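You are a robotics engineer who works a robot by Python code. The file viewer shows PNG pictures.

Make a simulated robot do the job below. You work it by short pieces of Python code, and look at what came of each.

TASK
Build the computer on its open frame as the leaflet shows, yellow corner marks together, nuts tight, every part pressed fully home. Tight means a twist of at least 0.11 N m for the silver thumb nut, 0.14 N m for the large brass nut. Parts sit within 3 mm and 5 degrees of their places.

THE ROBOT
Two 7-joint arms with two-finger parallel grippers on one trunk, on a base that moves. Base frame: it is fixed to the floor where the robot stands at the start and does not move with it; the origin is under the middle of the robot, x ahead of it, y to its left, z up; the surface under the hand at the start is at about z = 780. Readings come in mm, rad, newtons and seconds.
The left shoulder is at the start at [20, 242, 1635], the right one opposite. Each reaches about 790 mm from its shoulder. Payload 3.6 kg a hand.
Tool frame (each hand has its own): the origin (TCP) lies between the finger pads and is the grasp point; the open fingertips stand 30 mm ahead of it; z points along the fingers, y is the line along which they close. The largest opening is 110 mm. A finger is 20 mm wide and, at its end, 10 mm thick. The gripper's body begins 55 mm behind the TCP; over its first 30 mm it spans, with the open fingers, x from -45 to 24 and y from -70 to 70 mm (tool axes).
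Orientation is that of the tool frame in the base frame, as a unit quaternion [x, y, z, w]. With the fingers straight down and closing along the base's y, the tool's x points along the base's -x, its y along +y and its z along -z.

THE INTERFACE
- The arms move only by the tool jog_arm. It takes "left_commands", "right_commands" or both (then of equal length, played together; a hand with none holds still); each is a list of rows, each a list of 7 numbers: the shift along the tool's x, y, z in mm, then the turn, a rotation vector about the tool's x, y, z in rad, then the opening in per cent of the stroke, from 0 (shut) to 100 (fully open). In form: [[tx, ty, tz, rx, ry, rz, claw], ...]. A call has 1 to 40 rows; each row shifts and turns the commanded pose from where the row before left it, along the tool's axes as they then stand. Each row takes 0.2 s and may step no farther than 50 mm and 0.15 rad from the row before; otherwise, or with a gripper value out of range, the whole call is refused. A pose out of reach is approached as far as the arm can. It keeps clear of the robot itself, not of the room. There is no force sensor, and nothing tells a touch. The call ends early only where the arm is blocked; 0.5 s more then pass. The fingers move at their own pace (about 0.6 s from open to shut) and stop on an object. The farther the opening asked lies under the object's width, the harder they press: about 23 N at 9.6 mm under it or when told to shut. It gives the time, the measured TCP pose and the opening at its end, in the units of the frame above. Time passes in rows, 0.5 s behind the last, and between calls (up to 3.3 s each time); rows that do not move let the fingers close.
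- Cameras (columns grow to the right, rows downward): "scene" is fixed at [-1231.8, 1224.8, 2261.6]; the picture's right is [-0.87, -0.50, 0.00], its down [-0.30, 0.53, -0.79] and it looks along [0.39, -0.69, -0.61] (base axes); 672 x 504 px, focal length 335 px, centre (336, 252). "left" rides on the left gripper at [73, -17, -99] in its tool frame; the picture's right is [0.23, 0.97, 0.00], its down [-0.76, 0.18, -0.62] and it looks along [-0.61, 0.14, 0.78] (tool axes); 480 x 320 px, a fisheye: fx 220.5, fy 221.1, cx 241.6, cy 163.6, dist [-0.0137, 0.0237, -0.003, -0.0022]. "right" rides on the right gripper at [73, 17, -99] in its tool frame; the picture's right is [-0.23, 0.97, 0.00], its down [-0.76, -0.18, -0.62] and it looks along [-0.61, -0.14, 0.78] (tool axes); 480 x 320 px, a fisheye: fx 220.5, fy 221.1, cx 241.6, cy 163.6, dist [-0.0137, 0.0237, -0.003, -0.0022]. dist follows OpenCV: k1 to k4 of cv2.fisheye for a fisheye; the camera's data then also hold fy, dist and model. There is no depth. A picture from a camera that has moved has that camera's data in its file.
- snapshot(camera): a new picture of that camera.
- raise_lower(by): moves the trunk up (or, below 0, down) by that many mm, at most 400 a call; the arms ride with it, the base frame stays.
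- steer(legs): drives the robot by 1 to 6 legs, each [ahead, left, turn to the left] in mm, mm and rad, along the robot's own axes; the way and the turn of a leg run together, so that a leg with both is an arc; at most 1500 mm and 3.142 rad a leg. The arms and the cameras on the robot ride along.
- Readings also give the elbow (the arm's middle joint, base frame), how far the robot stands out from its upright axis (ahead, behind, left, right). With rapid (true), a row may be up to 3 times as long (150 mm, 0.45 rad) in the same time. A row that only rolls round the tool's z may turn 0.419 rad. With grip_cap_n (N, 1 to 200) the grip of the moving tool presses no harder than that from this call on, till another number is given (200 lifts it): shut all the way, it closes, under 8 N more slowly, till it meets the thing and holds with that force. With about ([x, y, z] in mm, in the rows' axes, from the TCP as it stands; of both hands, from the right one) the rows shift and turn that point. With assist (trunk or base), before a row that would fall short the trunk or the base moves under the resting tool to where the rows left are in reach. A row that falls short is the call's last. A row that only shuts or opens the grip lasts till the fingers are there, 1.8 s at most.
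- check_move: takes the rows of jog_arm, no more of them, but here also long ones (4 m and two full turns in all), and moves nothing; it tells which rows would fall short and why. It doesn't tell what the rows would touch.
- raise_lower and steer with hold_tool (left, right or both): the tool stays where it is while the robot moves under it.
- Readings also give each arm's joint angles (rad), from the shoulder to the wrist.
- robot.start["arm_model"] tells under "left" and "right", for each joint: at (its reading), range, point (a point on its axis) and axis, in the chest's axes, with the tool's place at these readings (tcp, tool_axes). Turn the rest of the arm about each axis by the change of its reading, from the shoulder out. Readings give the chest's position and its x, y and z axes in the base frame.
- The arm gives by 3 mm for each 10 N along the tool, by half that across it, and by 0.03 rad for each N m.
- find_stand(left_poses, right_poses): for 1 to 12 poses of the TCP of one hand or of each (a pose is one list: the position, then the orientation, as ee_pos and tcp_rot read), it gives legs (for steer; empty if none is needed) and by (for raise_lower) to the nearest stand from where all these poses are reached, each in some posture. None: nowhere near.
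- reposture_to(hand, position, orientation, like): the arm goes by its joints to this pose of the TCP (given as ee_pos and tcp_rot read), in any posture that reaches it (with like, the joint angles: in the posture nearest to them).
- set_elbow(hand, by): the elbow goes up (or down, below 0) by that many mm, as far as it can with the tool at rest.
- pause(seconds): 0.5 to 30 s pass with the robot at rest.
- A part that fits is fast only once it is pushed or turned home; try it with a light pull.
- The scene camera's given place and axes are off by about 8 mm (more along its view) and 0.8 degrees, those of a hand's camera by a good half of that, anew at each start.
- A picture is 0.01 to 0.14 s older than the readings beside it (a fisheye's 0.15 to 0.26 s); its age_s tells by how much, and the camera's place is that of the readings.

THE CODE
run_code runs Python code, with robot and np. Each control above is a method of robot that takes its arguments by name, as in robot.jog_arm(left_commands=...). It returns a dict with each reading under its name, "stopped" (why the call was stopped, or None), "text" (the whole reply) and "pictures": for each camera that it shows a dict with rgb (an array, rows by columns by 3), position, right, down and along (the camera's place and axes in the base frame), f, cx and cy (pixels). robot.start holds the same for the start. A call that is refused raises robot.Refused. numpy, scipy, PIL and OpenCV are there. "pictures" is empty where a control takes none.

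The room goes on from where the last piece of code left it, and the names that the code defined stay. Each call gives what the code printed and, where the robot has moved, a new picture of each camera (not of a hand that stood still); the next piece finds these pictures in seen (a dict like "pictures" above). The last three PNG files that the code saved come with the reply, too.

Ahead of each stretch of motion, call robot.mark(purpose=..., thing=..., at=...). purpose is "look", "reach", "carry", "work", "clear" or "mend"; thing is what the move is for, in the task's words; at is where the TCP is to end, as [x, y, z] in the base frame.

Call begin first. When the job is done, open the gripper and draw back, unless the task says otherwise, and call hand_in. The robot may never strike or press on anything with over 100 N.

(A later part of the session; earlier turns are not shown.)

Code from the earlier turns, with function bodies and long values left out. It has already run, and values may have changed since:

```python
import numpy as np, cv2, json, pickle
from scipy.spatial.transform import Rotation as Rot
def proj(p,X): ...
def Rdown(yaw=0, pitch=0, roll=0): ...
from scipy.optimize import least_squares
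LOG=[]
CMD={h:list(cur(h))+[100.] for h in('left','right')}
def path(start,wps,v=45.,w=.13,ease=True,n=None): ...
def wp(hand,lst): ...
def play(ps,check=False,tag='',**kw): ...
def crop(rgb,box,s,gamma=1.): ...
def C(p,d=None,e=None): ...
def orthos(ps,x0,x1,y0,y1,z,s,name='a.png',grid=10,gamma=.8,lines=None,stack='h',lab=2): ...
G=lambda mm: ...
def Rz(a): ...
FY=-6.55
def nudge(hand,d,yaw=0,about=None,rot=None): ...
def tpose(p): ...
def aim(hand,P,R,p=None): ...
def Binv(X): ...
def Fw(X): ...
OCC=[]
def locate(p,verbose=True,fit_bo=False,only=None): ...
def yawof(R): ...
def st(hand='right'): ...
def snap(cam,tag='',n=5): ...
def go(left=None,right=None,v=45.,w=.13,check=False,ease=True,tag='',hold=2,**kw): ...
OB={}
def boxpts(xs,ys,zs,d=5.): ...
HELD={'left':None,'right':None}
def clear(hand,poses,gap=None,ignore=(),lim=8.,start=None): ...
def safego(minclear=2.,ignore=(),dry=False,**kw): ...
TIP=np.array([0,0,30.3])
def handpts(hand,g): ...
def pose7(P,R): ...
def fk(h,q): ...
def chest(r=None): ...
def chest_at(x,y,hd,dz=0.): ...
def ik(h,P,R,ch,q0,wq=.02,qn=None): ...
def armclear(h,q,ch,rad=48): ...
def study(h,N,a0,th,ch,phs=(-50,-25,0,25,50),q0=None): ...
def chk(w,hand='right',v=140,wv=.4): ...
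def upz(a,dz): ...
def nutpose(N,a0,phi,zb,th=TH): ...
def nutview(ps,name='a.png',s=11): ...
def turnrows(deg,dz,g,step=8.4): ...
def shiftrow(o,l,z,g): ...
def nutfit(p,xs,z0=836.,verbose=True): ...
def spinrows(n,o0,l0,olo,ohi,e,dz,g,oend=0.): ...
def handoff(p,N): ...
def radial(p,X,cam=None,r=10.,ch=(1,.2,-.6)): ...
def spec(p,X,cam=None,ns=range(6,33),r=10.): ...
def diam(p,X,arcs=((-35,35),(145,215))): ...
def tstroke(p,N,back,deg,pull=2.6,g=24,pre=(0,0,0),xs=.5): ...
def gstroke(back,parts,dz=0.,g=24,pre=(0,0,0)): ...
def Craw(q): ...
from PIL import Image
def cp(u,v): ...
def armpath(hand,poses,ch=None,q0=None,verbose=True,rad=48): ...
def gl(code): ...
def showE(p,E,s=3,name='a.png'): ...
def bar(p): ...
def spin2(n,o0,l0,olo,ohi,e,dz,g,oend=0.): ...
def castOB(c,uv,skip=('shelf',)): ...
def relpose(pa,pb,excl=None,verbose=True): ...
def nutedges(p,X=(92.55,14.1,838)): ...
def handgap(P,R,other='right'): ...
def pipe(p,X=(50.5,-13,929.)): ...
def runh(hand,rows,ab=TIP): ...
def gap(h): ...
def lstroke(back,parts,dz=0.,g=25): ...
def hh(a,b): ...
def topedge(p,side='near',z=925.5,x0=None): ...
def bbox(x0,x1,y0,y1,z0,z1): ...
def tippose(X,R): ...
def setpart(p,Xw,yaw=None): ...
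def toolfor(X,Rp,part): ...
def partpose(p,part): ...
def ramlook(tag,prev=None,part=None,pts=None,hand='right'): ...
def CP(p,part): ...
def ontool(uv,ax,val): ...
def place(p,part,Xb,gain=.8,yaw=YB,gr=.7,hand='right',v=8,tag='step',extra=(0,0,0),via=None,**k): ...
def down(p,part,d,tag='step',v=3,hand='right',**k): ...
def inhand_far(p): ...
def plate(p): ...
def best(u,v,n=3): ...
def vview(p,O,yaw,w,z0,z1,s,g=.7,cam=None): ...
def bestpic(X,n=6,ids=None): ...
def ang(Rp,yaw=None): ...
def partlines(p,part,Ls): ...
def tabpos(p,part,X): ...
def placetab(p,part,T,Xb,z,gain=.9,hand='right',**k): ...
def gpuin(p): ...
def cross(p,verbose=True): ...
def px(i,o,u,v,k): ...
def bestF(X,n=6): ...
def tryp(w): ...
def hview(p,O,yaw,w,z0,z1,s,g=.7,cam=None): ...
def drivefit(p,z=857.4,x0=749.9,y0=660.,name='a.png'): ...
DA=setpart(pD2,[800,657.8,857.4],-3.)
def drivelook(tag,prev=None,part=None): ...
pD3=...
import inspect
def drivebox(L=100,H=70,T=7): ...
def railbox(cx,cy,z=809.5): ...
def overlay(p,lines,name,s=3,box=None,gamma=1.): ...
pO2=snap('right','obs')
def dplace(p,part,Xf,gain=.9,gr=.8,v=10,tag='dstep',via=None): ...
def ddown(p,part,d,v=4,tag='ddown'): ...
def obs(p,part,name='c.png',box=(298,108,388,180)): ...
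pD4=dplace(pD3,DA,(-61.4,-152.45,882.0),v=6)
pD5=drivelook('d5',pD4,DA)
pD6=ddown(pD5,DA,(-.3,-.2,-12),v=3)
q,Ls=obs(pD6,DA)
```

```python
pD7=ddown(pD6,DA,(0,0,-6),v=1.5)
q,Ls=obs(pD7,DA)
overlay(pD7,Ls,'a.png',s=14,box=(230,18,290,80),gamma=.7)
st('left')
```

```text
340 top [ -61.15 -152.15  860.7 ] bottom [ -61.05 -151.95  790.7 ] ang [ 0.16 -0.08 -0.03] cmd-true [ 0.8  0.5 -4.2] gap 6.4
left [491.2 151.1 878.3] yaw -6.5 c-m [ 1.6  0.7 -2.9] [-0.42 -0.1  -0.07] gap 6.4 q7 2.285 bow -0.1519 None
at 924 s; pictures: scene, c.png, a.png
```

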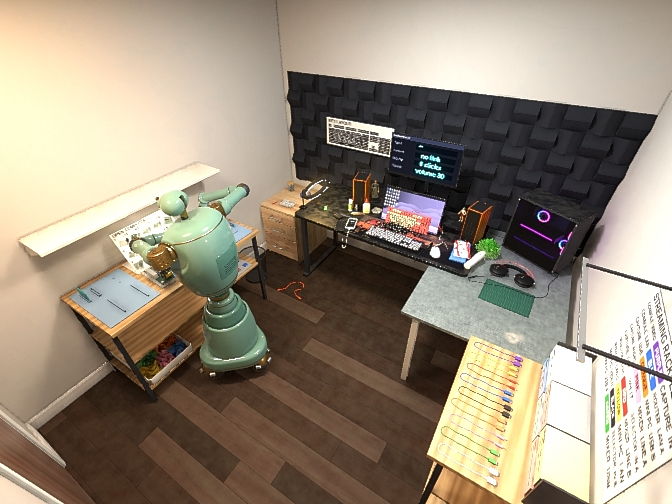

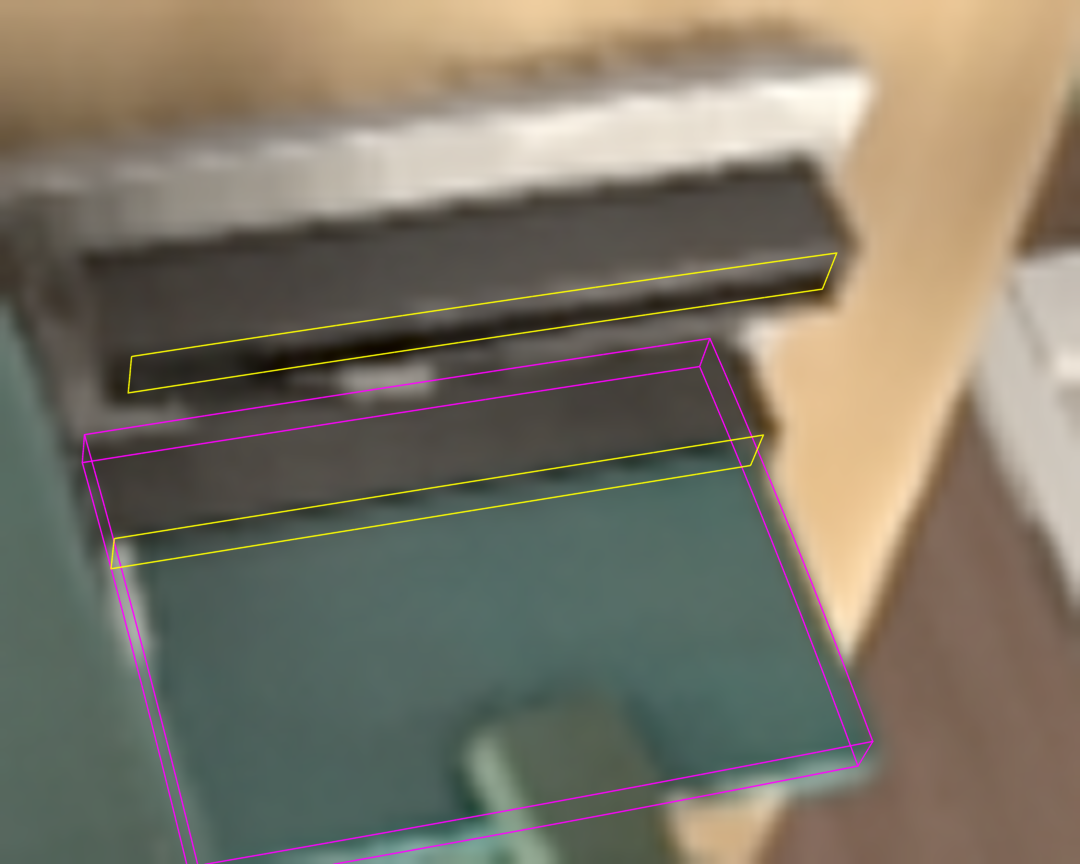

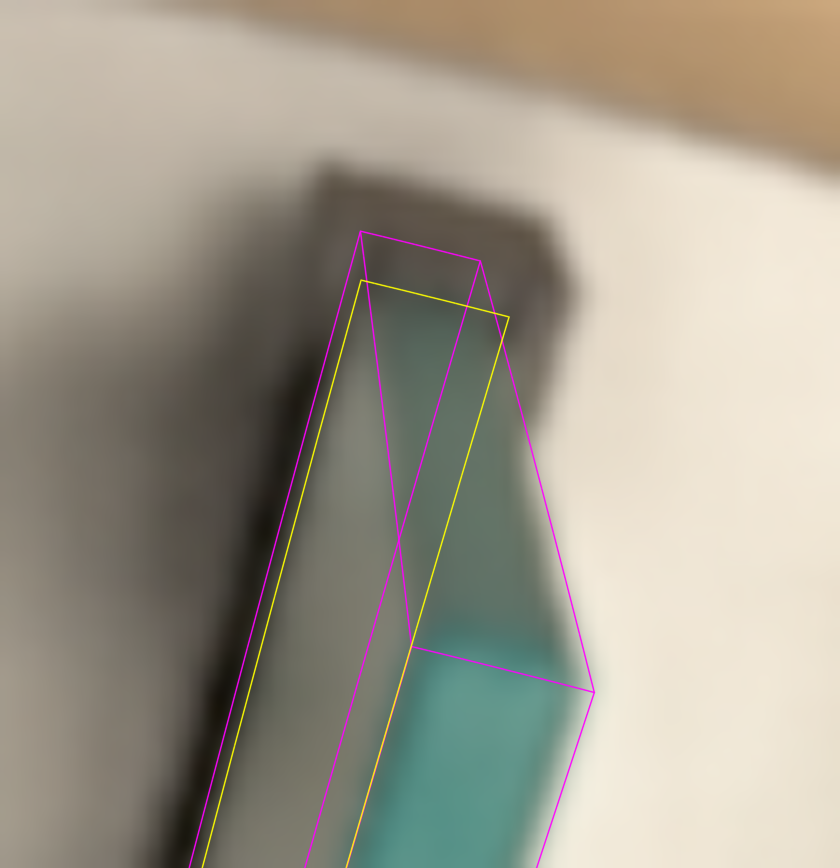

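```python
pD8=ddown(pD7,DA,(0,0,-3.5),v=1.5)
st('left')
q,Ls=obs(pD8,DA)
overlay(pD8,Ls,'a.png',s=14,box=(230,18,290,80),gamma=.7)
```

```text
342 top [ -61.32 -152.51  860.02] bottom [ -60.95 -152.46  790.03] ang [ 0.04 -0.3  -0.11] cmd-true [ 1.1  0.8 -7. ] gap 6.4
left [490.9 153.2 878.7] yaw -6.6 c-m [ 1.9 -1.4 -6.8] [-0.29  0.23  0.05] gap 6.4 q7 2.286 bow -0.1518 None
at 926 s; pictures: scene, c.png, a.png
```

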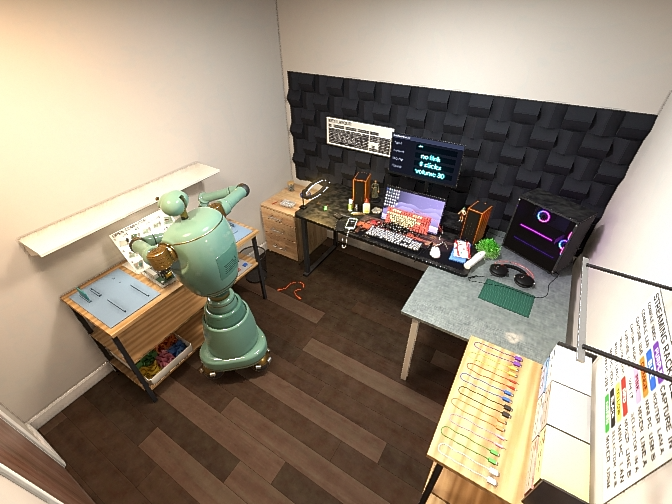

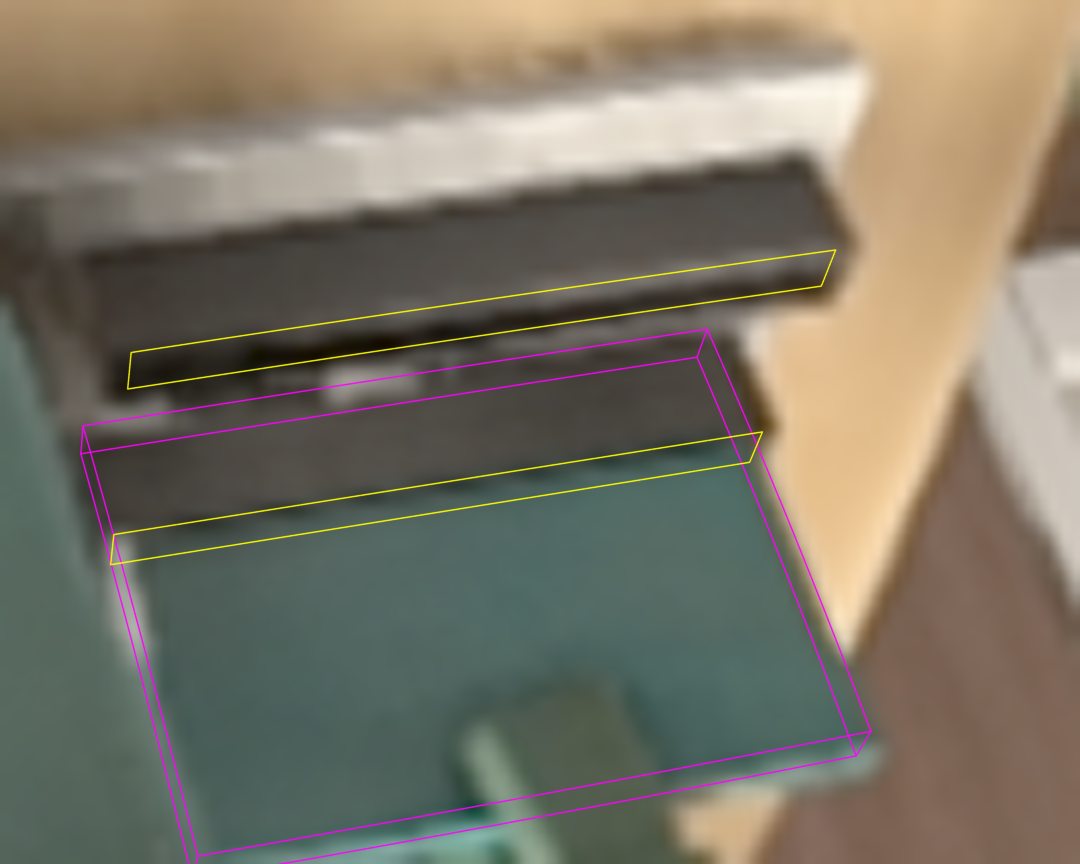

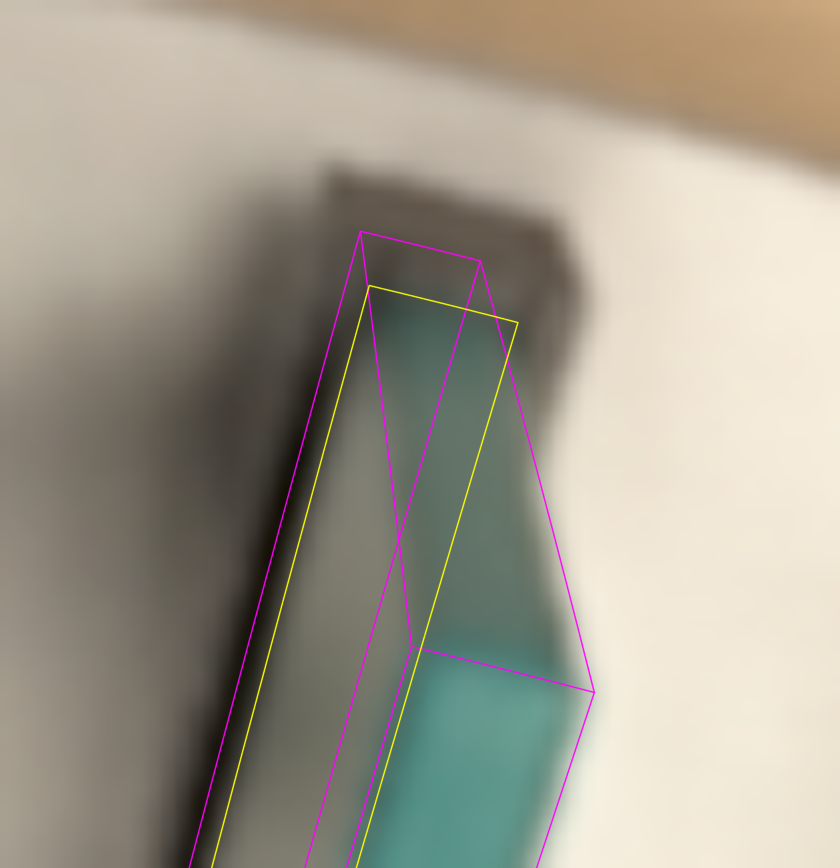

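```python
def shift(a,b,box):
    x0,y0,x1,y1=box
    A=cv2.cvtColor(a['rgb'],cv2.COLOR_RGB2GRAY).astype(np.float32); B=cv2.cvtColor(b['rgb'],cv2.COLOR_RGB2GRAY).astype(np.float32)
    T=A[y0:y1,x0:x1]; W=np.array([[1,0,x0],[0,1,y0]],np.float32)
    cc,W=cv2.findTransformECC(T,B,W,cv2.MOTION_TRANSLATION,(3,100,1e-6),None,1)
    return (W[:,2]-[x0,y0]).round(2),round(cc,3)
for i in (341,343):
    print(i,'frame corner',shift(LOG[339],LOG[i],(355,108,378,140)),'drive top corner',shift(LOG[339],LOG[i],(360,164,380,180)),'finger',shift(LOG[339],LOG[i],(333,162,355,174)))
for i in (340,342):
    print(i,'drive top corner',shift(LOG[338],LOG[i],(256,56,276,76)),'rail',shift(LOG[338],LOG[i],(248,24,276,40)))
Image.fromarray(np.hstack([crop(LOG[i]['rgb'],(290,105,395,200),5,.7) for i in (339,341,343)])).save('a.png')
```

```text
341 frame corner (array([-0.12, -0.03]), 0.998) drive top corner (array([-0.16, -0.15]), 0.985) finger (array([-0.12, -0.35]), 0.979)
343 frame corner (array([-0.29, -0.25]), 0.994) drive top corner (array([ 0.3 , -0.75]), 0.958) finger (array([-0.17, -0.96]), 0.966)
340 drive top corner (array([-0.02, -0.09]), 1.0) rail (array([0.02, 0.08]), 0.999)
342 drive top corner (array([0.08, 0.52]), 0.999) rail (array([0.85, 0.31]), 0.997)
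at 926 s; pictures: a.png
```

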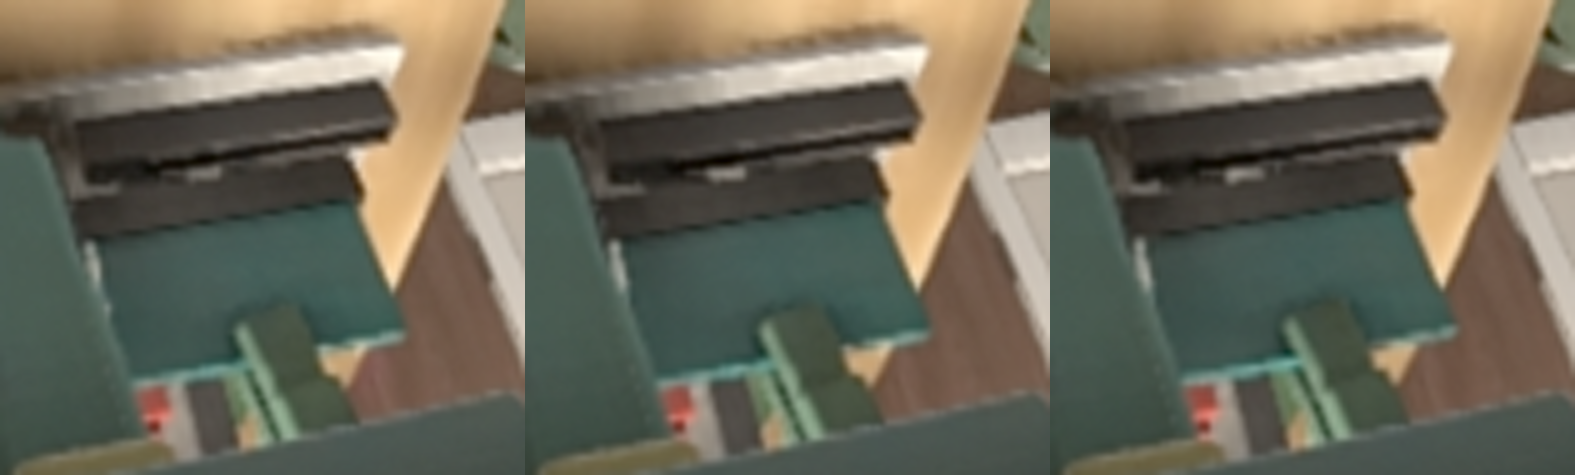

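```python
from scipy.ndimage import map_coordinates
def edgepts(p,a,b,n=12,r=3,ch=lambda I:I[...,0]-I[...,1]):
    I=ch(p['rgb'].astype(float)); a=np.array(a,float);b=np.array(b,float); t=(b-a)/np.linalg.norm(b-a); nn=np.array([-t[1],t[0]]); s=np.arange(-r,r+.01,.1); out=[]
    for f in np.linspace(0,1,n):
        c=a+f*(b-a); pts=c+s[:,None]*nn; v=map_coordinates(I,[pts[:,1],pts[:,0]],order=3); g=np.abs(np.gradient(v)); g=np.maximum(g-.4*g.max(),0); out.append((g*s).sum()/g.sum())
    return np.array(out)
lum=lambda I:I.mean(-1)
for i in (339,341,343):
    p=LOG[i]
    print(i,'top L',edgepts(p,(319,180.5),(334,177.5),ch=lum,r=2.2).mean().round(2),'top R',edgepts(p,(357,173),(367,171),ch=lum,r=2.2).mean().round(2),
     'end up',edgepts(p,(367,160),(370,168)).mean().round(2),'end low',edgepts(p,(362.3,149),(365.5,157)).mean().round(2),
     'rail2 L',edgepts(p,(308,128.5),(325,126),ch=lum).mean().round(2),'rail2 R',edgepts(p,(345,123.3),(362,121),ch=lum).mean().round(2),'rail2 end',edgepts(p,(365.5,122),(368.5,127),ch=lum).mean().round(2))
Image.fromarray(np.vstack([crop(LOG[i]['rgb'],(305,155,385,190),12,.7) for i in (339,341,343)])).save('a.png')
```

```text
339 top L 0.15 top R 0.71 end up 0.12 end low 0.11 rail2 L -0.43 rail2 R -0.44 rail2 end -0.55
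341 top L 0.01 top R 0.65 end up 0.15 end low 0.1 rail2 L -0.53 rail2 R -0.5 rail2 end -0.42
343 top L -0.35 top R 0.07 end up 0.02 end low 0.12 rail2 L -0.82 rail2 R -0.82 rail2 end -0.36
at 926 s; pictures: a.png
```

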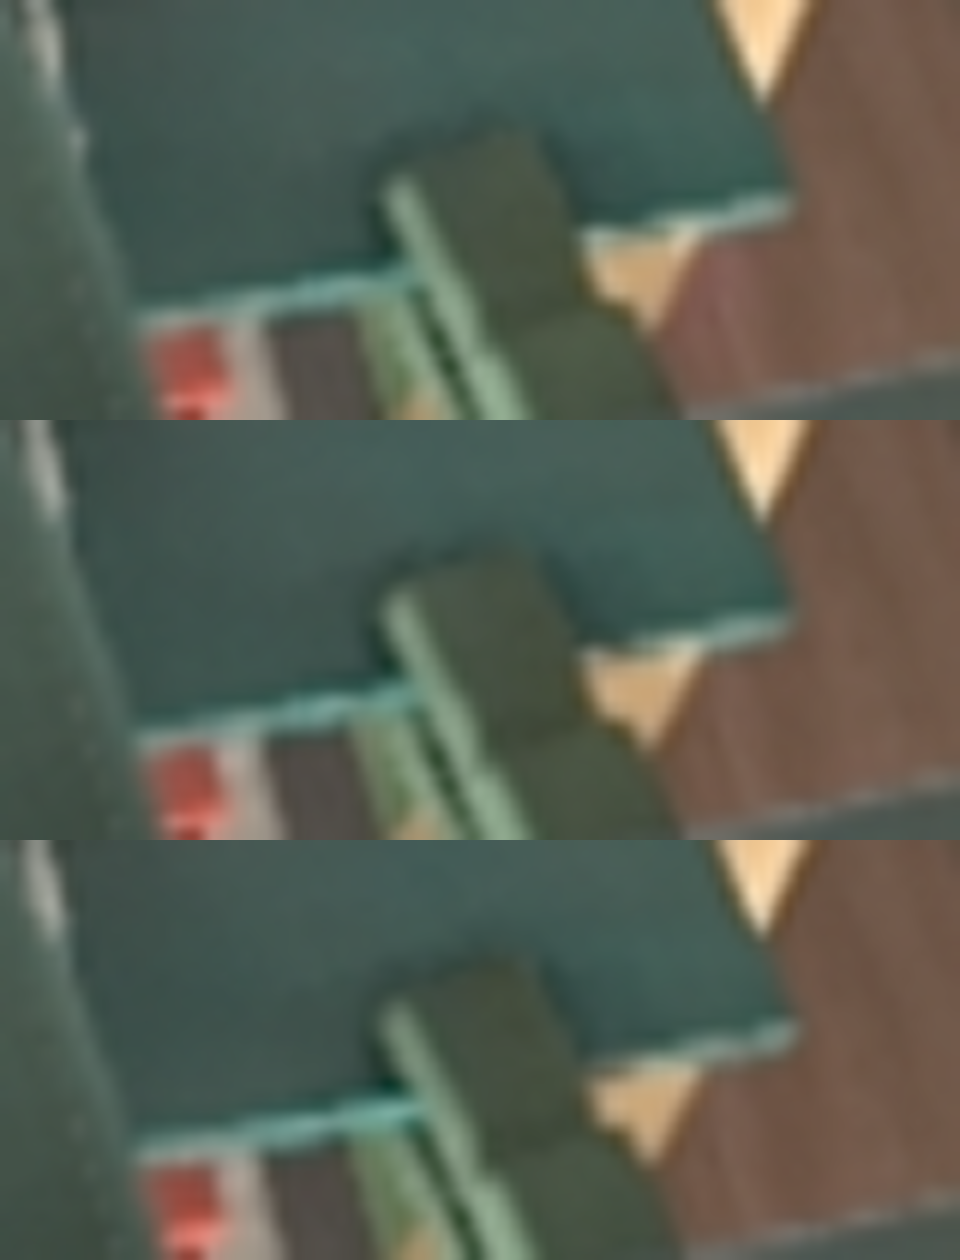

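```python
robot.mark(purpose='work',thing='light pull on the first drive',at=[491,151,881])
pD9=ddown(pD8,DA,(0,0,9.6),v=2.5)
st('left')
q,Ls=obs(pD9,DA)
p=q;print('top L',edgepts(p,(319,180.5),(334,177.5),ch=lum,r=2.2).mean().round(2),'top R',edgepts(p,(357,173),(367,171),ch=lum,r=2.2).mean().round(2),'rail2 L',edgepts(p,(308,128.5),(325,126),ch=lum).mean().round(2),'rail2 R',edgepts(p,(345,123.3),(362,121),ch=lum).mean().round(2))
```

```text
344 top [ -61.12 -152.44  860.42] bottom [ -60.98 -152.25  790.42] ang [ 0.16 -0.12 -0.1 ] cmd-true [0.8 0.8 2.2] gap 6.4
left [491.4 151.5 878.9] yaw -6.6 c-m [1.4 0.3 2.6] [-0.43 -0.1   0.05] gap 6.4 q7 2.288 bow -0.1527 None
top L -0.07 top R 0.51 rail2 L -0.69 rail2 R -0.74
at 927 s; pictures: scene, c.png
```

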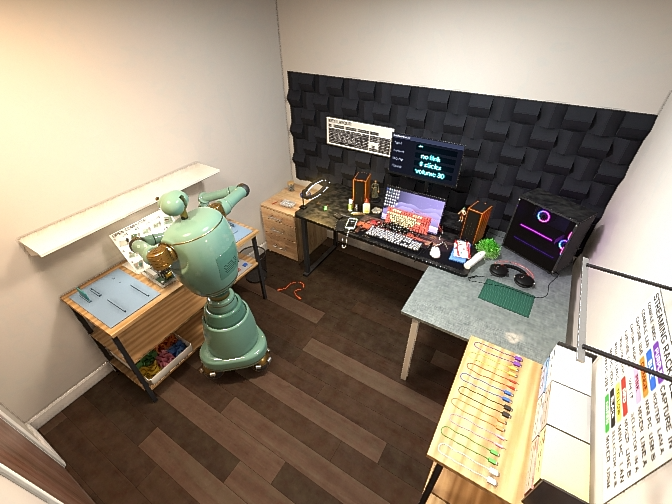

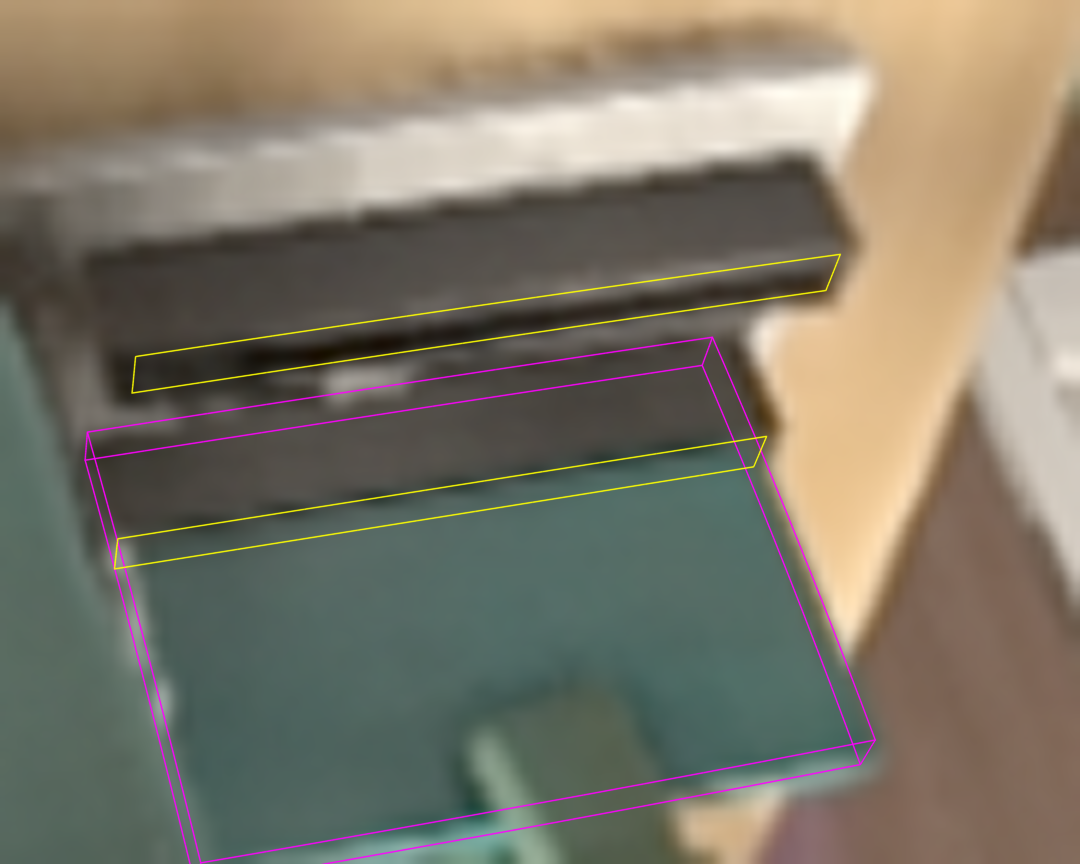

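```python
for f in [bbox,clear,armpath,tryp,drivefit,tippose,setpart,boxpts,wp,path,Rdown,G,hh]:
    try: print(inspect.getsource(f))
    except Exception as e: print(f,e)
print(list(OB.keys()) if isinstance(OB,dict) else OB)
print(type(OCC),len(OCC), OCC[-1] if isinstance(OCC,list) else list(OCC.keys()))
print(type(HELD['left']),np.shape(HELD['left']))
print([(p['id'],p['tag'],p['tcp'].round(0)) for p in LOG[318:336]])
```

```text
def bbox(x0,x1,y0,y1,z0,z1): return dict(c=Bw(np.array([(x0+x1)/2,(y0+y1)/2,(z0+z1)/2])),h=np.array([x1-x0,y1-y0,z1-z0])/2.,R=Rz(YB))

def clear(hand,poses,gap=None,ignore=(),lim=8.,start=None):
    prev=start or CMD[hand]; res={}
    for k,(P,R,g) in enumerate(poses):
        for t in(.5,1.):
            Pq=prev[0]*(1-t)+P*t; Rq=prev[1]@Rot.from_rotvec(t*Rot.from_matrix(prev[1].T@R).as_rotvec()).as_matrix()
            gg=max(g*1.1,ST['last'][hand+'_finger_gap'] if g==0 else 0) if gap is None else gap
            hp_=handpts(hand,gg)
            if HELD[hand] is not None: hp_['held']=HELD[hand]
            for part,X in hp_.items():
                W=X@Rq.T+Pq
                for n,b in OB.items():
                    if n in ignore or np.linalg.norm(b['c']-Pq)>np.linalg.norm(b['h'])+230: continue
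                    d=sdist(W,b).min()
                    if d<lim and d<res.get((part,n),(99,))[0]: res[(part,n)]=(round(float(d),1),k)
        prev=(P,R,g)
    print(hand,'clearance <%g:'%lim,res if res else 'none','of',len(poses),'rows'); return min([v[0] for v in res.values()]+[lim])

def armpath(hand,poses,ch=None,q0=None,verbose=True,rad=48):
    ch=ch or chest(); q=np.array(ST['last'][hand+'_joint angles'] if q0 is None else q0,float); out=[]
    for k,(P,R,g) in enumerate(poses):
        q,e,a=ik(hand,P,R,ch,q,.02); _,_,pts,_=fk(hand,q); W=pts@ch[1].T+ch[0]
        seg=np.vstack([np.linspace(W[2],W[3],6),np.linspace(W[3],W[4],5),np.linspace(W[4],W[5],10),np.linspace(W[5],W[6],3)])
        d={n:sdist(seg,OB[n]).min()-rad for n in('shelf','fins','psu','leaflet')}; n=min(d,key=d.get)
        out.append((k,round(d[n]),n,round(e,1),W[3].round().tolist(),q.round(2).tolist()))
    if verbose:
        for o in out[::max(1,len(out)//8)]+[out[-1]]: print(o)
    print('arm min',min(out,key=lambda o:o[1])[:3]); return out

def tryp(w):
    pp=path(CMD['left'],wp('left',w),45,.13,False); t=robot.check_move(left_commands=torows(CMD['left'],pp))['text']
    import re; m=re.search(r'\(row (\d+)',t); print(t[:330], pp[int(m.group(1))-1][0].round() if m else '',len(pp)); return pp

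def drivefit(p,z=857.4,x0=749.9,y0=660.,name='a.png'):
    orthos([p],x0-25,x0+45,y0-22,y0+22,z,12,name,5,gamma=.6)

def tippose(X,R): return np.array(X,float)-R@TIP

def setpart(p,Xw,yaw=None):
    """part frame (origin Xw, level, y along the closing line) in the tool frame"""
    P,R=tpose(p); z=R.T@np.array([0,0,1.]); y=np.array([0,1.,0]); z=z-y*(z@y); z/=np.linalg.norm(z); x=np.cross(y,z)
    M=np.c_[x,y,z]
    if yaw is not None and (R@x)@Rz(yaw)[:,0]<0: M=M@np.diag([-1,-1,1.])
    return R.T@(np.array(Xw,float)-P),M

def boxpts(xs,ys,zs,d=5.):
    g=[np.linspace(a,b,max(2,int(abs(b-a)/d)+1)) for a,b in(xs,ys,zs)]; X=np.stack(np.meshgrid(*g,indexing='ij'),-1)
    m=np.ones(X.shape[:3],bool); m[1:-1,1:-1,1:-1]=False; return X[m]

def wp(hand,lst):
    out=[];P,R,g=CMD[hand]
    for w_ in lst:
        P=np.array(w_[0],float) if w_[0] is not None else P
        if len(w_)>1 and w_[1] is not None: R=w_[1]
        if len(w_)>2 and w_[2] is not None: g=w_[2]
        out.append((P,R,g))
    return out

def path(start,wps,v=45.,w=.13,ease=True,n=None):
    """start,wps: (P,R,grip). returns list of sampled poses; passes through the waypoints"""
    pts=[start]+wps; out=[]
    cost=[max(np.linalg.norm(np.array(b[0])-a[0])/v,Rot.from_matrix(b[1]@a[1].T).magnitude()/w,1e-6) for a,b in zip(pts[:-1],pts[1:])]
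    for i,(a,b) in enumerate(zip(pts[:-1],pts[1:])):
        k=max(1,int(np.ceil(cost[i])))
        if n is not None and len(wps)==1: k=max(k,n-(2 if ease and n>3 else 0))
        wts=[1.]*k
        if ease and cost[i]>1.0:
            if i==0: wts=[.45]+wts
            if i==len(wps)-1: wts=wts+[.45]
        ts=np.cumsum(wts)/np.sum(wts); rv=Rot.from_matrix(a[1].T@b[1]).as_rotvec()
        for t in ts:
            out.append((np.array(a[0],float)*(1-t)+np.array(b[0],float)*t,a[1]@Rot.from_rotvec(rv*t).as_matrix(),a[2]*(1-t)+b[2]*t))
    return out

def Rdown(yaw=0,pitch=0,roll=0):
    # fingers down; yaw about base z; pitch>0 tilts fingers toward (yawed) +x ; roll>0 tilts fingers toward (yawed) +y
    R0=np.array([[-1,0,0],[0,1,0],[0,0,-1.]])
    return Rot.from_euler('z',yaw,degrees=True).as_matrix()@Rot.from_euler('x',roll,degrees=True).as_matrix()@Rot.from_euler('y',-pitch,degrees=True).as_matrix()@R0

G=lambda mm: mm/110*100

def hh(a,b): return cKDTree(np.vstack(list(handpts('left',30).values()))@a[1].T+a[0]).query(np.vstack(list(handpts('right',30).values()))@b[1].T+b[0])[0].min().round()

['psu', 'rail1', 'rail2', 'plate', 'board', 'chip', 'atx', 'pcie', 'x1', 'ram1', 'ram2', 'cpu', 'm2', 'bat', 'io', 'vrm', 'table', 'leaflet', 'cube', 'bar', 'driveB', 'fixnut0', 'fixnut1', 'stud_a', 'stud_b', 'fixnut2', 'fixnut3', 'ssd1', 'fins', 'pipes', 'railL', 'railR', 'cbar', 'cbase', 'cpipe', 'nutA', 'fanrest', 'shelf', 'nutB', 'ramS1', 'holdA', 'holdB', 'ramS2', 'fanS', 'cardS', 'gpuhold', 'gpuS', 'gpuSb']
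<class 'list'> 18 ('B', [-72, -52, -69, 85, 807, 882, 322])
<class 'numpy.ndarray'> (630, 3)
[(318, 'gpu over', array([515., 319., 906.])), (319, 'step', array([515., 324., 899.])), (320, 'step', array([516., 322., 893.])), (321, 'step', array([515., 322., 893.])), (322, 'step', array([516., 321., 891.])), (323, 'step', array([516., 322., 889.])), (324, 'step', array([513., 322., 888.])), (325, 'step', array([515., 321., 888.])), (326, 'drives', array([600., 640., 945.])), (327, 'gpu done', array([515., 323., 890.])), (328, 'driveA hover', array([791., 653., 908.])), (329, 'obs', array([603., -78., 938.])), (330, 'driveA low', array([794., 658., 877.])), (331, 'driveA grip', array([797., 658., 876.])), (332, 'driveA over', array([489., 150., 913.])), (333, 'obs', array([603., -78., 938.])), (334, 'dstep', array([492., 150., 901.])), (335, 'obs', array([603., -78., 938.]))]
at 927 s; pictures: none, as the robot has not moved
```

```python
OB['driveAS']=dict(c=Fw(np.array([-61.3,-152.3,827.5])),h=np.array([50,3.5,35.]),R=Rz(FY))
print(OCC); print(OB['driveB'])
heldA=HELD['left'].copy(); HELD['left']=None
RB=Rdown(-3,14); PBh=tippose((802,717,879),RB)
P_,R_,_=CMD['left']
wB=[(P_+[0,0,35],R_,G(22)),((520,175,985),R_),((570,235,1035),Rdown(-6,9)),((600,450,1035),Rdown(-4,12)),((680,600,960),RB),((765,705,925),RB),(PBh,RB)]
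sv=CMD['left']; CMD['left']=(P_,R_,G(22))
pp=tryp(wB); clear('left',pp); armpath('left',pp); CMD['left']=sv; print(PBh)
```

```text
[('B', [-109, -91, -109, -91, 806, 820, 30]), ('B', [-109, -91, 91, 109, 806, 820, 30]), ('B', [91, 109, -109, -91, 806, 820, 30]), ('B', [91, 109, 91, 109, 806, 820, 30]), ('B', [-4, 4, 10, 18, 806, 833, 0]), ('B', [88, 96, 10, 18, 806, 833, 0]), ('B', [-45, -16, -35, -6, 806, 812, 0]), ('B', [-45, -16, 46, 74, 806, 812, 0]), ('B', [-44, -15, -33, 72, 806.9, 820, 132]), ('B', [-42, -17, -36, 76, 806.9, 826, 174]), ('B', [11, 64, -34, 63, 815, 928, 191]), ('B', [-8, 101, 4, 25, 815, 836, 191]), ('B', [-10, 11, 3.5, 24.5, 822, 836, 214]), ('B', [-43, 89, -58, -50.4, 807, 844, 262]), ('B', [-43, 89, -81, -73.4, 807, 844, 272]), ('B', [8, 31, -27, 56, 845, 926, 285]), ('B', [-103, -92, 18, 82, 807, 864, 311]), ('B', [-72, -52, -69, 85, 807, 882, 322])]
{'c': array([801., 717., 823.]), 'h': array([50. ,  3.5, 35. ]), 'R': array([[ 0.999,  0.052,  0.   ],
       [-0.052,  0.999, -0.   ],
       [-0.   ,  0.   ,  1.   ]])}
every row is in reach  21
left clearance <8: none of 21 rows
(0, 131, 'psu', np.float64(0.0), [517.0, 439.0, 1133.0], [1.58, -0.27, -1.72, 1.74, 1.85, -1.82, 2.32])
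(2, 109, 'shelf', np.float64(0.0), [524.0, 466.0, 1169.0], [1.69, -0.18, -1.56, 1.77, 2.03, -1.95, 2.3])
(4, 97, 'shelf', np.float64(0.0), [526.0, 507.0, 1185.0], [1.74, -0.05, -1.49, 1.8, 2.11, -2.01, 2.22])
(6, 87, 'shelf', np.float64(0.0), [518.0, 568.0, 1190.0], [1.75, 0.15, -1.46, 1.89, 2.15, -2.04, 2.15])
(8, 80, 'shelf', np.float64(0.0), [488.0, 647.0, 1186.0], [1.74, 0.42, -1.44, 2.03, 2.13, -2.02, 2.02])
(10, 74, 'shelf', np.float64(0.0), [440.0, 713.0, 1182.0], [1.72, 0.68, -1.42, 2.09, 2.1, -1.97, 1.8])
(12, 53, 'shelf', np.float64(0.0), [412.0, 740.0, 1168.0], [1.67, 0.8, -1.46, 1.98, 1.96, -1.84, 1.52])
(14, 33, 'shelf', np.float64(0.0), [393.0, 753.0, 1158.0], [1.62, 0.87, -1.49, 1.82, 1.86, -1.69, 1.24])
(16, 20, 'shelf', np.float64(0.0), [394.0, 752.0, 1151.0], [1.59, 0.87, -1.51, 1.58, 1.83, -1.56, 0.97])
(18, 24, 'shelf', np.float64(0.0), [415.0, 735.0, 1145.0], [1.58, 0.78, -1.52, 1.24, 1.86, -1.48, 0.68])
(20, 41, 'shelf', np.float64(0.0), [465.0, 678.0, 1134.0], [1.56, 0.53, -1.53, 0.66, 1.95, -1.41, 0.3])
(20, 41, 'shelf', np.float64(0.0), [465.0, 678.0, 1134.0], [1.56, 0.53, -1.53, 0.66, 1.95, -1.41, 0.3])
arm min (17, 18, 'shelf')
[794.68  717.384 908.4  ]
at 927 s; pictures: scene
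```

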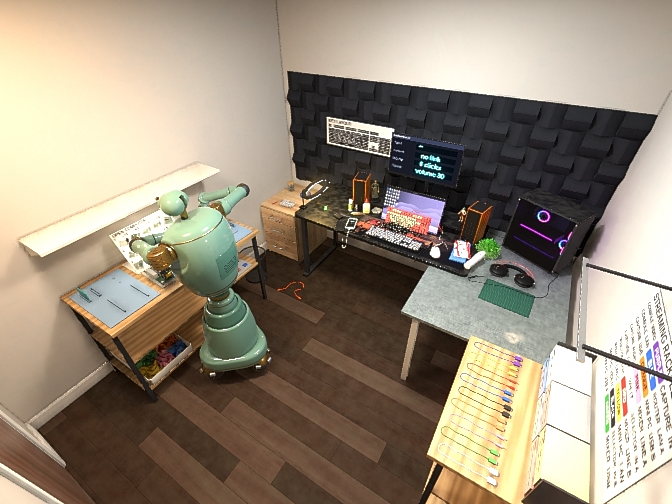

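```python
OCC.append(('B',list(np.round([*sorted([Binv(Fw(np.array([-112.,-152.3,800])))[0],Binv(Fw(np.array([-11.,-152.3,800])))[0]]),Binv(Fw(np.array([-61.,-157,800])))[1],Binv(Fw(np.array([-61.,-148,800])))[1],809,864,335]))))
print(OCC[-1])
wB=[(P_+[0,0,35],R_,G(22)),((520,175,985),R_),((570,235,1035),Rdown(-6,9)),((600,450,1035),Rdown(-4,12)),((660,580,940),RB),((755,700,913),RB),(PBh,RB)]
sv=CMD['left']; CMD['left']=(P_,R_,G(22))
pp=tryp(wB); c1=clear('left',pp); o=armpath('left',pp,verbose=False); CMD['left']=sv
if c1>=5 and min(x[1] for x in o)>18:
    robot.mark(purpose='clear',thing='first drive',at=list((P_+[0,0,35]).round()))
    play({'left':[(P_+[0,0,-.5],R_,G(22))]*2})
    pD10=drivelook('driveA released',pD9,DA)
    robot.mark(purpose='reach',thing='second drive',at=list(PBh.round()))
    go(left=wB,v=45,w=.13)
    pB1=snap('left','driveB hover'); st('left'); drivefit(pB1,857.4,752.,719.,name='a.png')
```

```text
('B', [np.float64(-113.0), np.float64(-12.0), np.float64(-157.0), np.float64(-148.0), np.float64(809.0), np.float64(864.0), np.float64(335.0)])
every row is in reach  20
left clearance <8: none of 20 rows
arm min (16, 38, 'shelf')
Traceback (most recent call last):
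  File "code361", line 9, in <module>
    pD10=drivelook('driveA released',pD9,DA)
  File "code347", line 8, in drivelook
    p['mask']=heldmask(p,HELD['left']); locate(p,verbose=prev is None); X,Rp=partpose(p,part)
              ~~~~~~~~^^^^^^^^^^^^^^^^
  File "code121", line 4, in heldmask
    P,R=tpose(p); uv=proj(C(p),np.array(ptsT)@R.T+P); m=np.zeros((320,480),np.uint8)
                               ~~~~~~~~~~~~~~^~~~
ValueError: matmul: Input operand 0 does not have enough dimensions (has 0, gufunc core with signature (n?,k),(k,m?)->(n?,m?) requires 1)
at 928 s; pictures: scene, left
```

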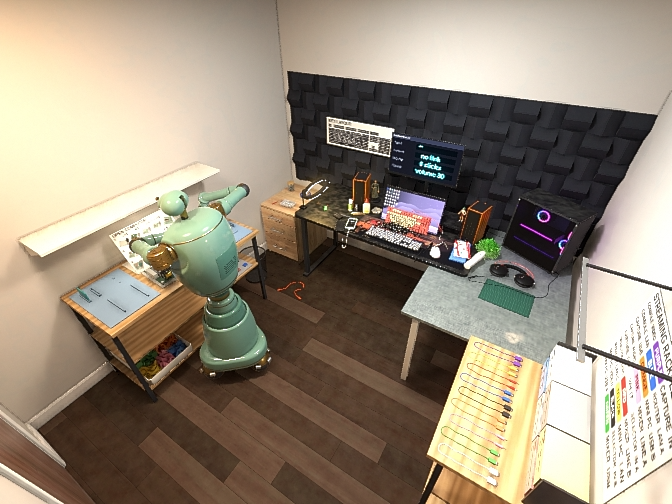

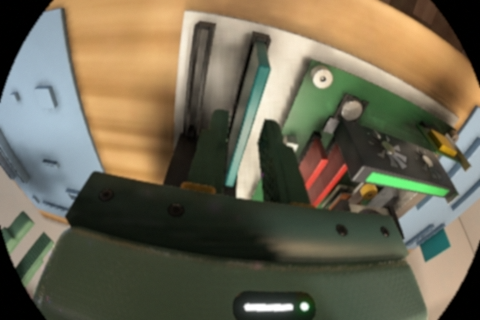

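```python
pD10=LOG[-1]; pD10['e']=pD9['e'].copy(); pD10['mask']=pD9['mask']; locate(pD10)
robot.mark(purpose='reach',thing='second drive',at=list(PBh.round()))
go(left=wB,v=45,w=.13)
pB1=snap('left','driveB hover'); st('left'); drivefit(pB1,857.4,752.,719.,name='a.png')
Image.fromarray(crop(pB1['rgb'],(150,0,350,200),5,.8)).save('b.png')
```

```text
loc 346 n 184 med 0.29 e [ 0.59 -0.3   0.08] [-0.12 -0.03 -0.11] sd [0.22 0.17 0.22]
left [796.6 718.3 908.5] yaw -3.2 c-m [-1.9 -0.9 -0.1] [-0.27 -0.08  0.09] gap 22.1 q7 0.312 bow -0.1543 None
at 933 s; pictures: scene, left, a.png, b.png
```

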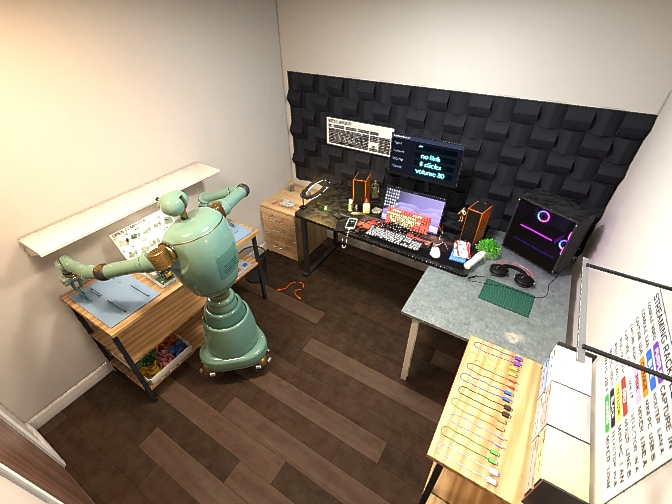

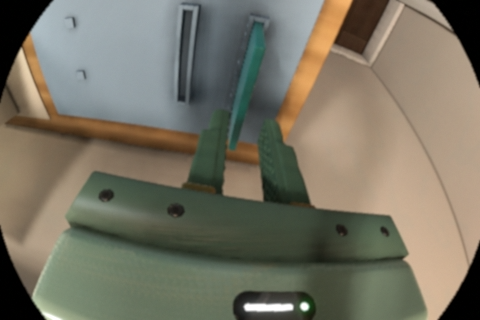

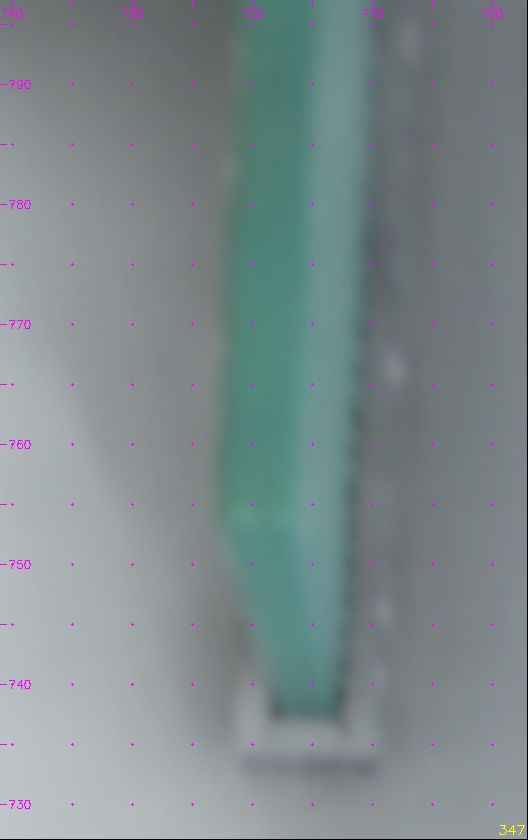

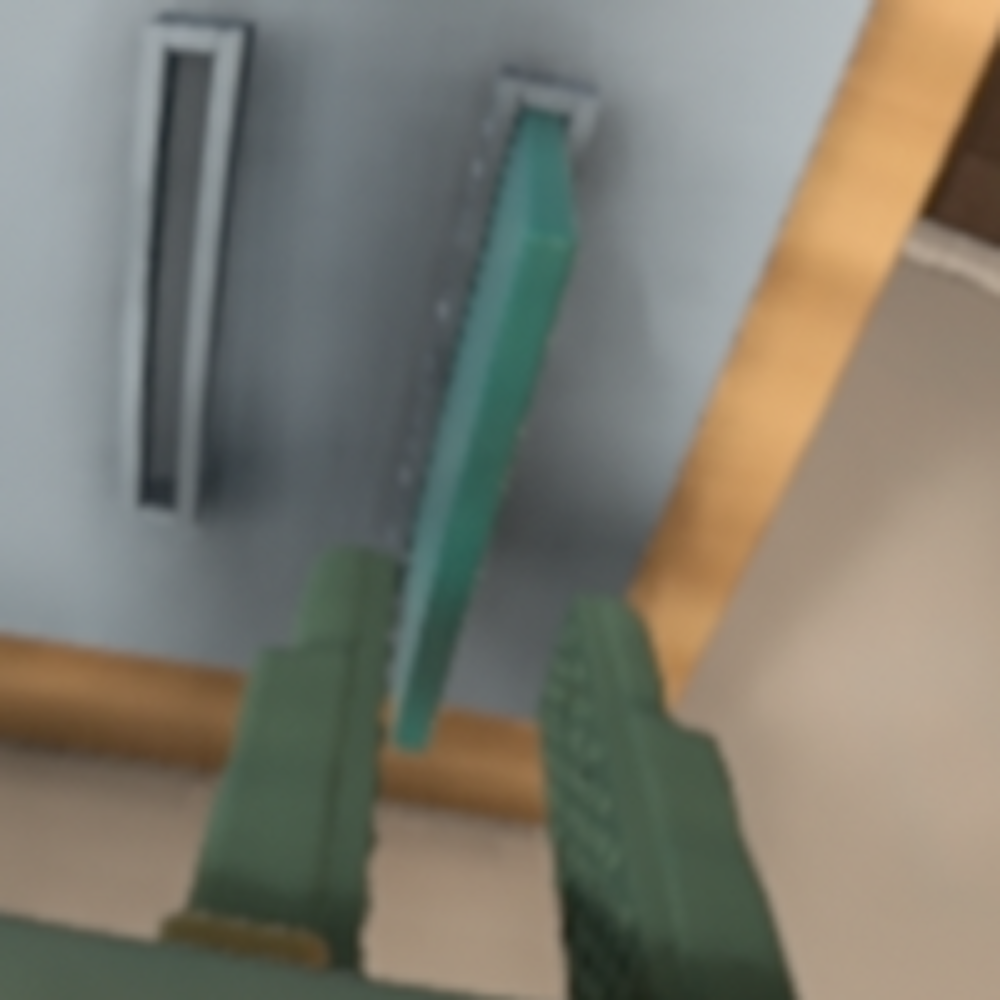

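```python
orthos([pB1],740,870,700,735,857.4,8,'a.png',5,gamma=.7)
c=C(pB1)
def back(c,uv,z):
    from scipy.optimize import fsolve
    s=least_squares(lambda x: proj(c,np.r_[x,z])-np.array(uv),[800,717.]); return s.x.round(1)
for z in (855,857.4,860):
    n=back(c,(150+551/5-.5,238/5-.5),z); f=back(c,(150+411/5-.5,750/5-.5),z); print(z,n,f,np.linalg.norm(f-n).round(1),np.degrees(np.arctan2(*(f-n)[::-1])).round(2))
P,R=tpose(pB1); print(P+R@TIP,TIP)
```

```text
855 [754.4 719.8] [855.3 715.9] 101.0 -2.21
857.4 [753.5 719.6] [852.6 715.7] 99.2 -2.25
860 [752.5 719.3] [849.6 715.5] 97.2 -2.24
[803.722 718.976 878.768] [ 0.   0.  30.3]
at 933 s; pictures: a.png
```

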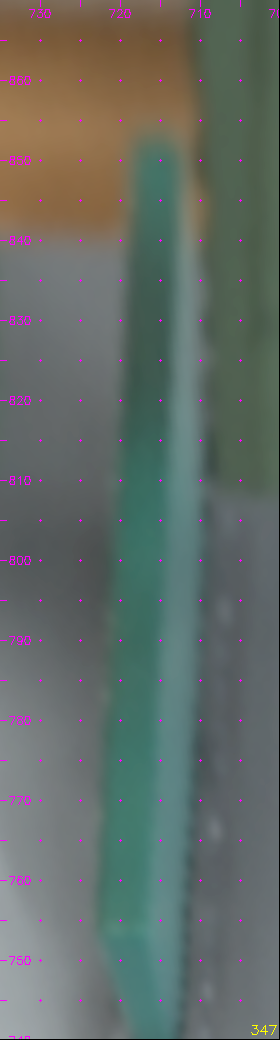

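```python
RB=Rdown(-2.3,14); Pg,Rg=aim('left',tippose((804.2,717.7,845.0),RB),RB,pB1)
if safego(left=[(Pg+[0,0,18],Rg),(Pg,Rg)],v=14,ignore=('driveB',),ease=False):
    pB2=snap('left','driveB low'); st('left'); drivefit(pB2,857.4,752.,719.,name='a.png')
    Image.fromarray(crop(pB2['rgb'],(150,0,350,200),5,.8)).save('b.png'); P,R=tpose(pB2); print(P+R@TIP)
```

```text
left clearance <8: none of 4 rows
every row is in reach
left [794.8 716.4 874.2] yaw -2.3 c-m [ 0.3 -0.3  0.4] [-0.26 -0.08  0.13] gap 22.1 q7 0.272 bow -0.1541 None
[801.421 716.378 844.275]
at 934 s; pictures: scene, left, a.png, b.png
```

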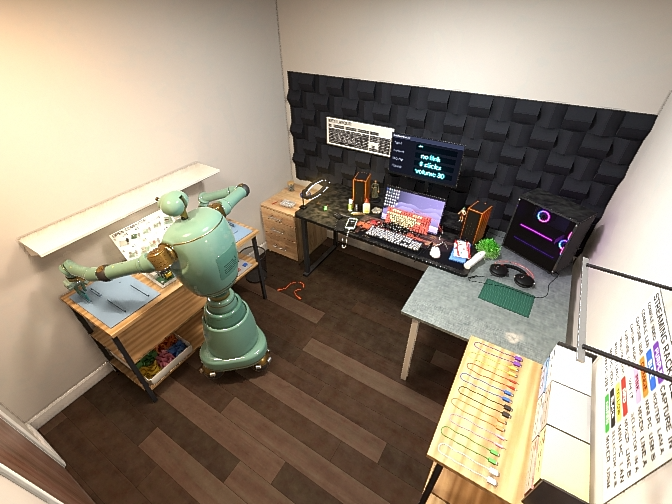

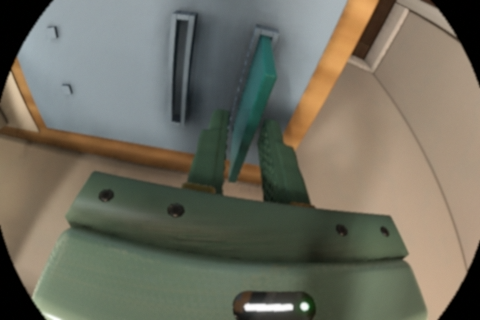

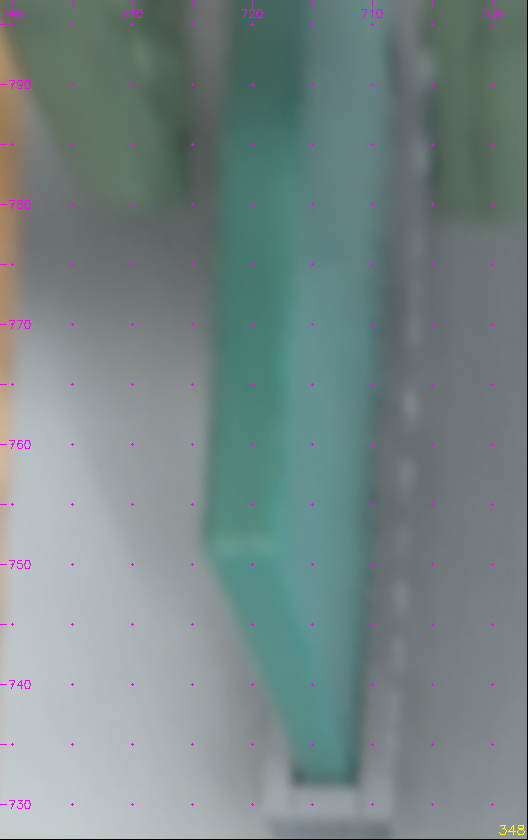

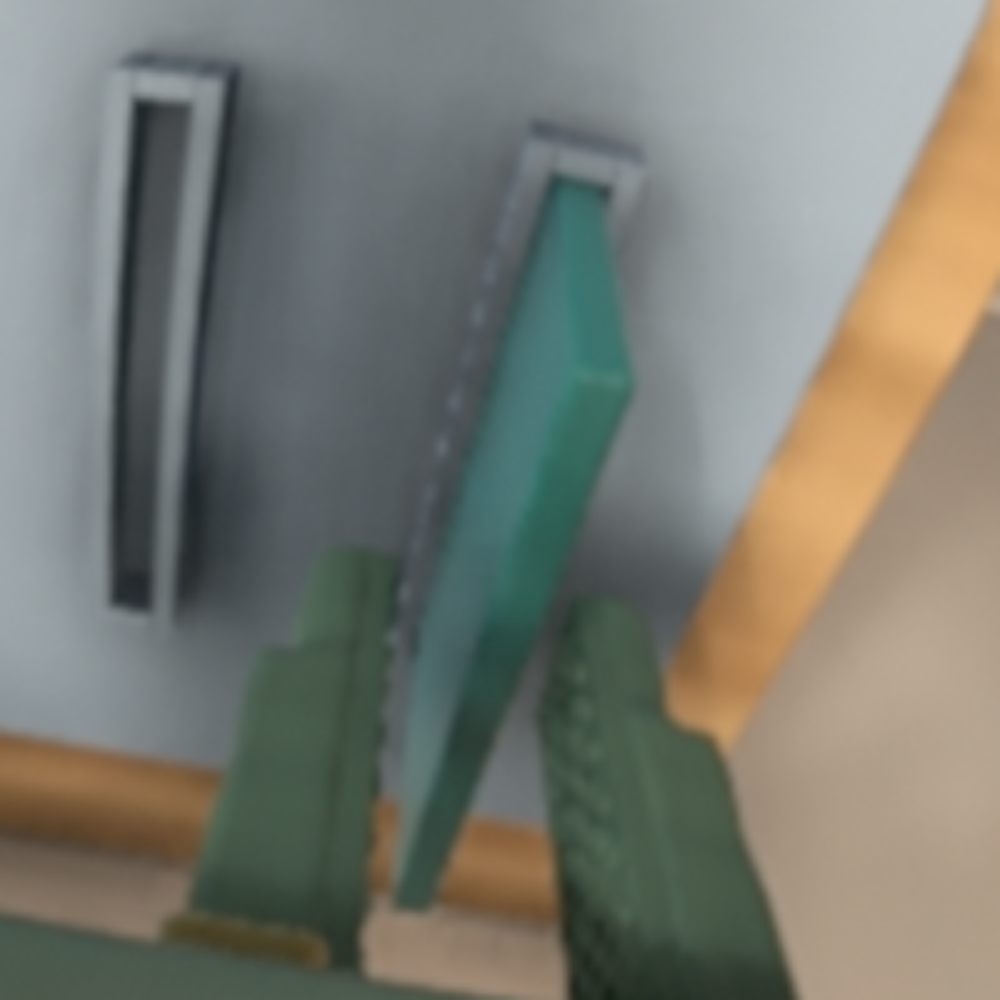

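```python
c=C(pB2)
for z in (855,856,857.4,859):
    n=back(c,(150+604/5-.5,379/5-.5),z); f=back(c,(150+414/5-.5,909/5-.5),z); print(z,n,f,(n+f)/2,np.linalg.norm(f-n).round(1),np.degrees(np.arctan2(*(f-n)[::-1])).round(2))
print(yawof(tpose(pB2)[1]))
orthos([pB2],740,870,700,735,857.4,8,'a.png',5,gamma=.7)
```

```text
855 [752.8 721.5] [853.  717.2] [802.9  719.35] 100.3 -2.46
856 [752.3 721.3] [851.5 717. ] [801.9  719.15] 99.3 -2.48
857.4 [751.5 721. ] [849.4 716.8] [800.45 718.9 ] 98.0 -2.46
859 [750.7 720.7] [846.9 716.6] [798.8  718.65] 96.3 -2.44
-2.2967199949491506
at 934 s; pictures: a.png
```

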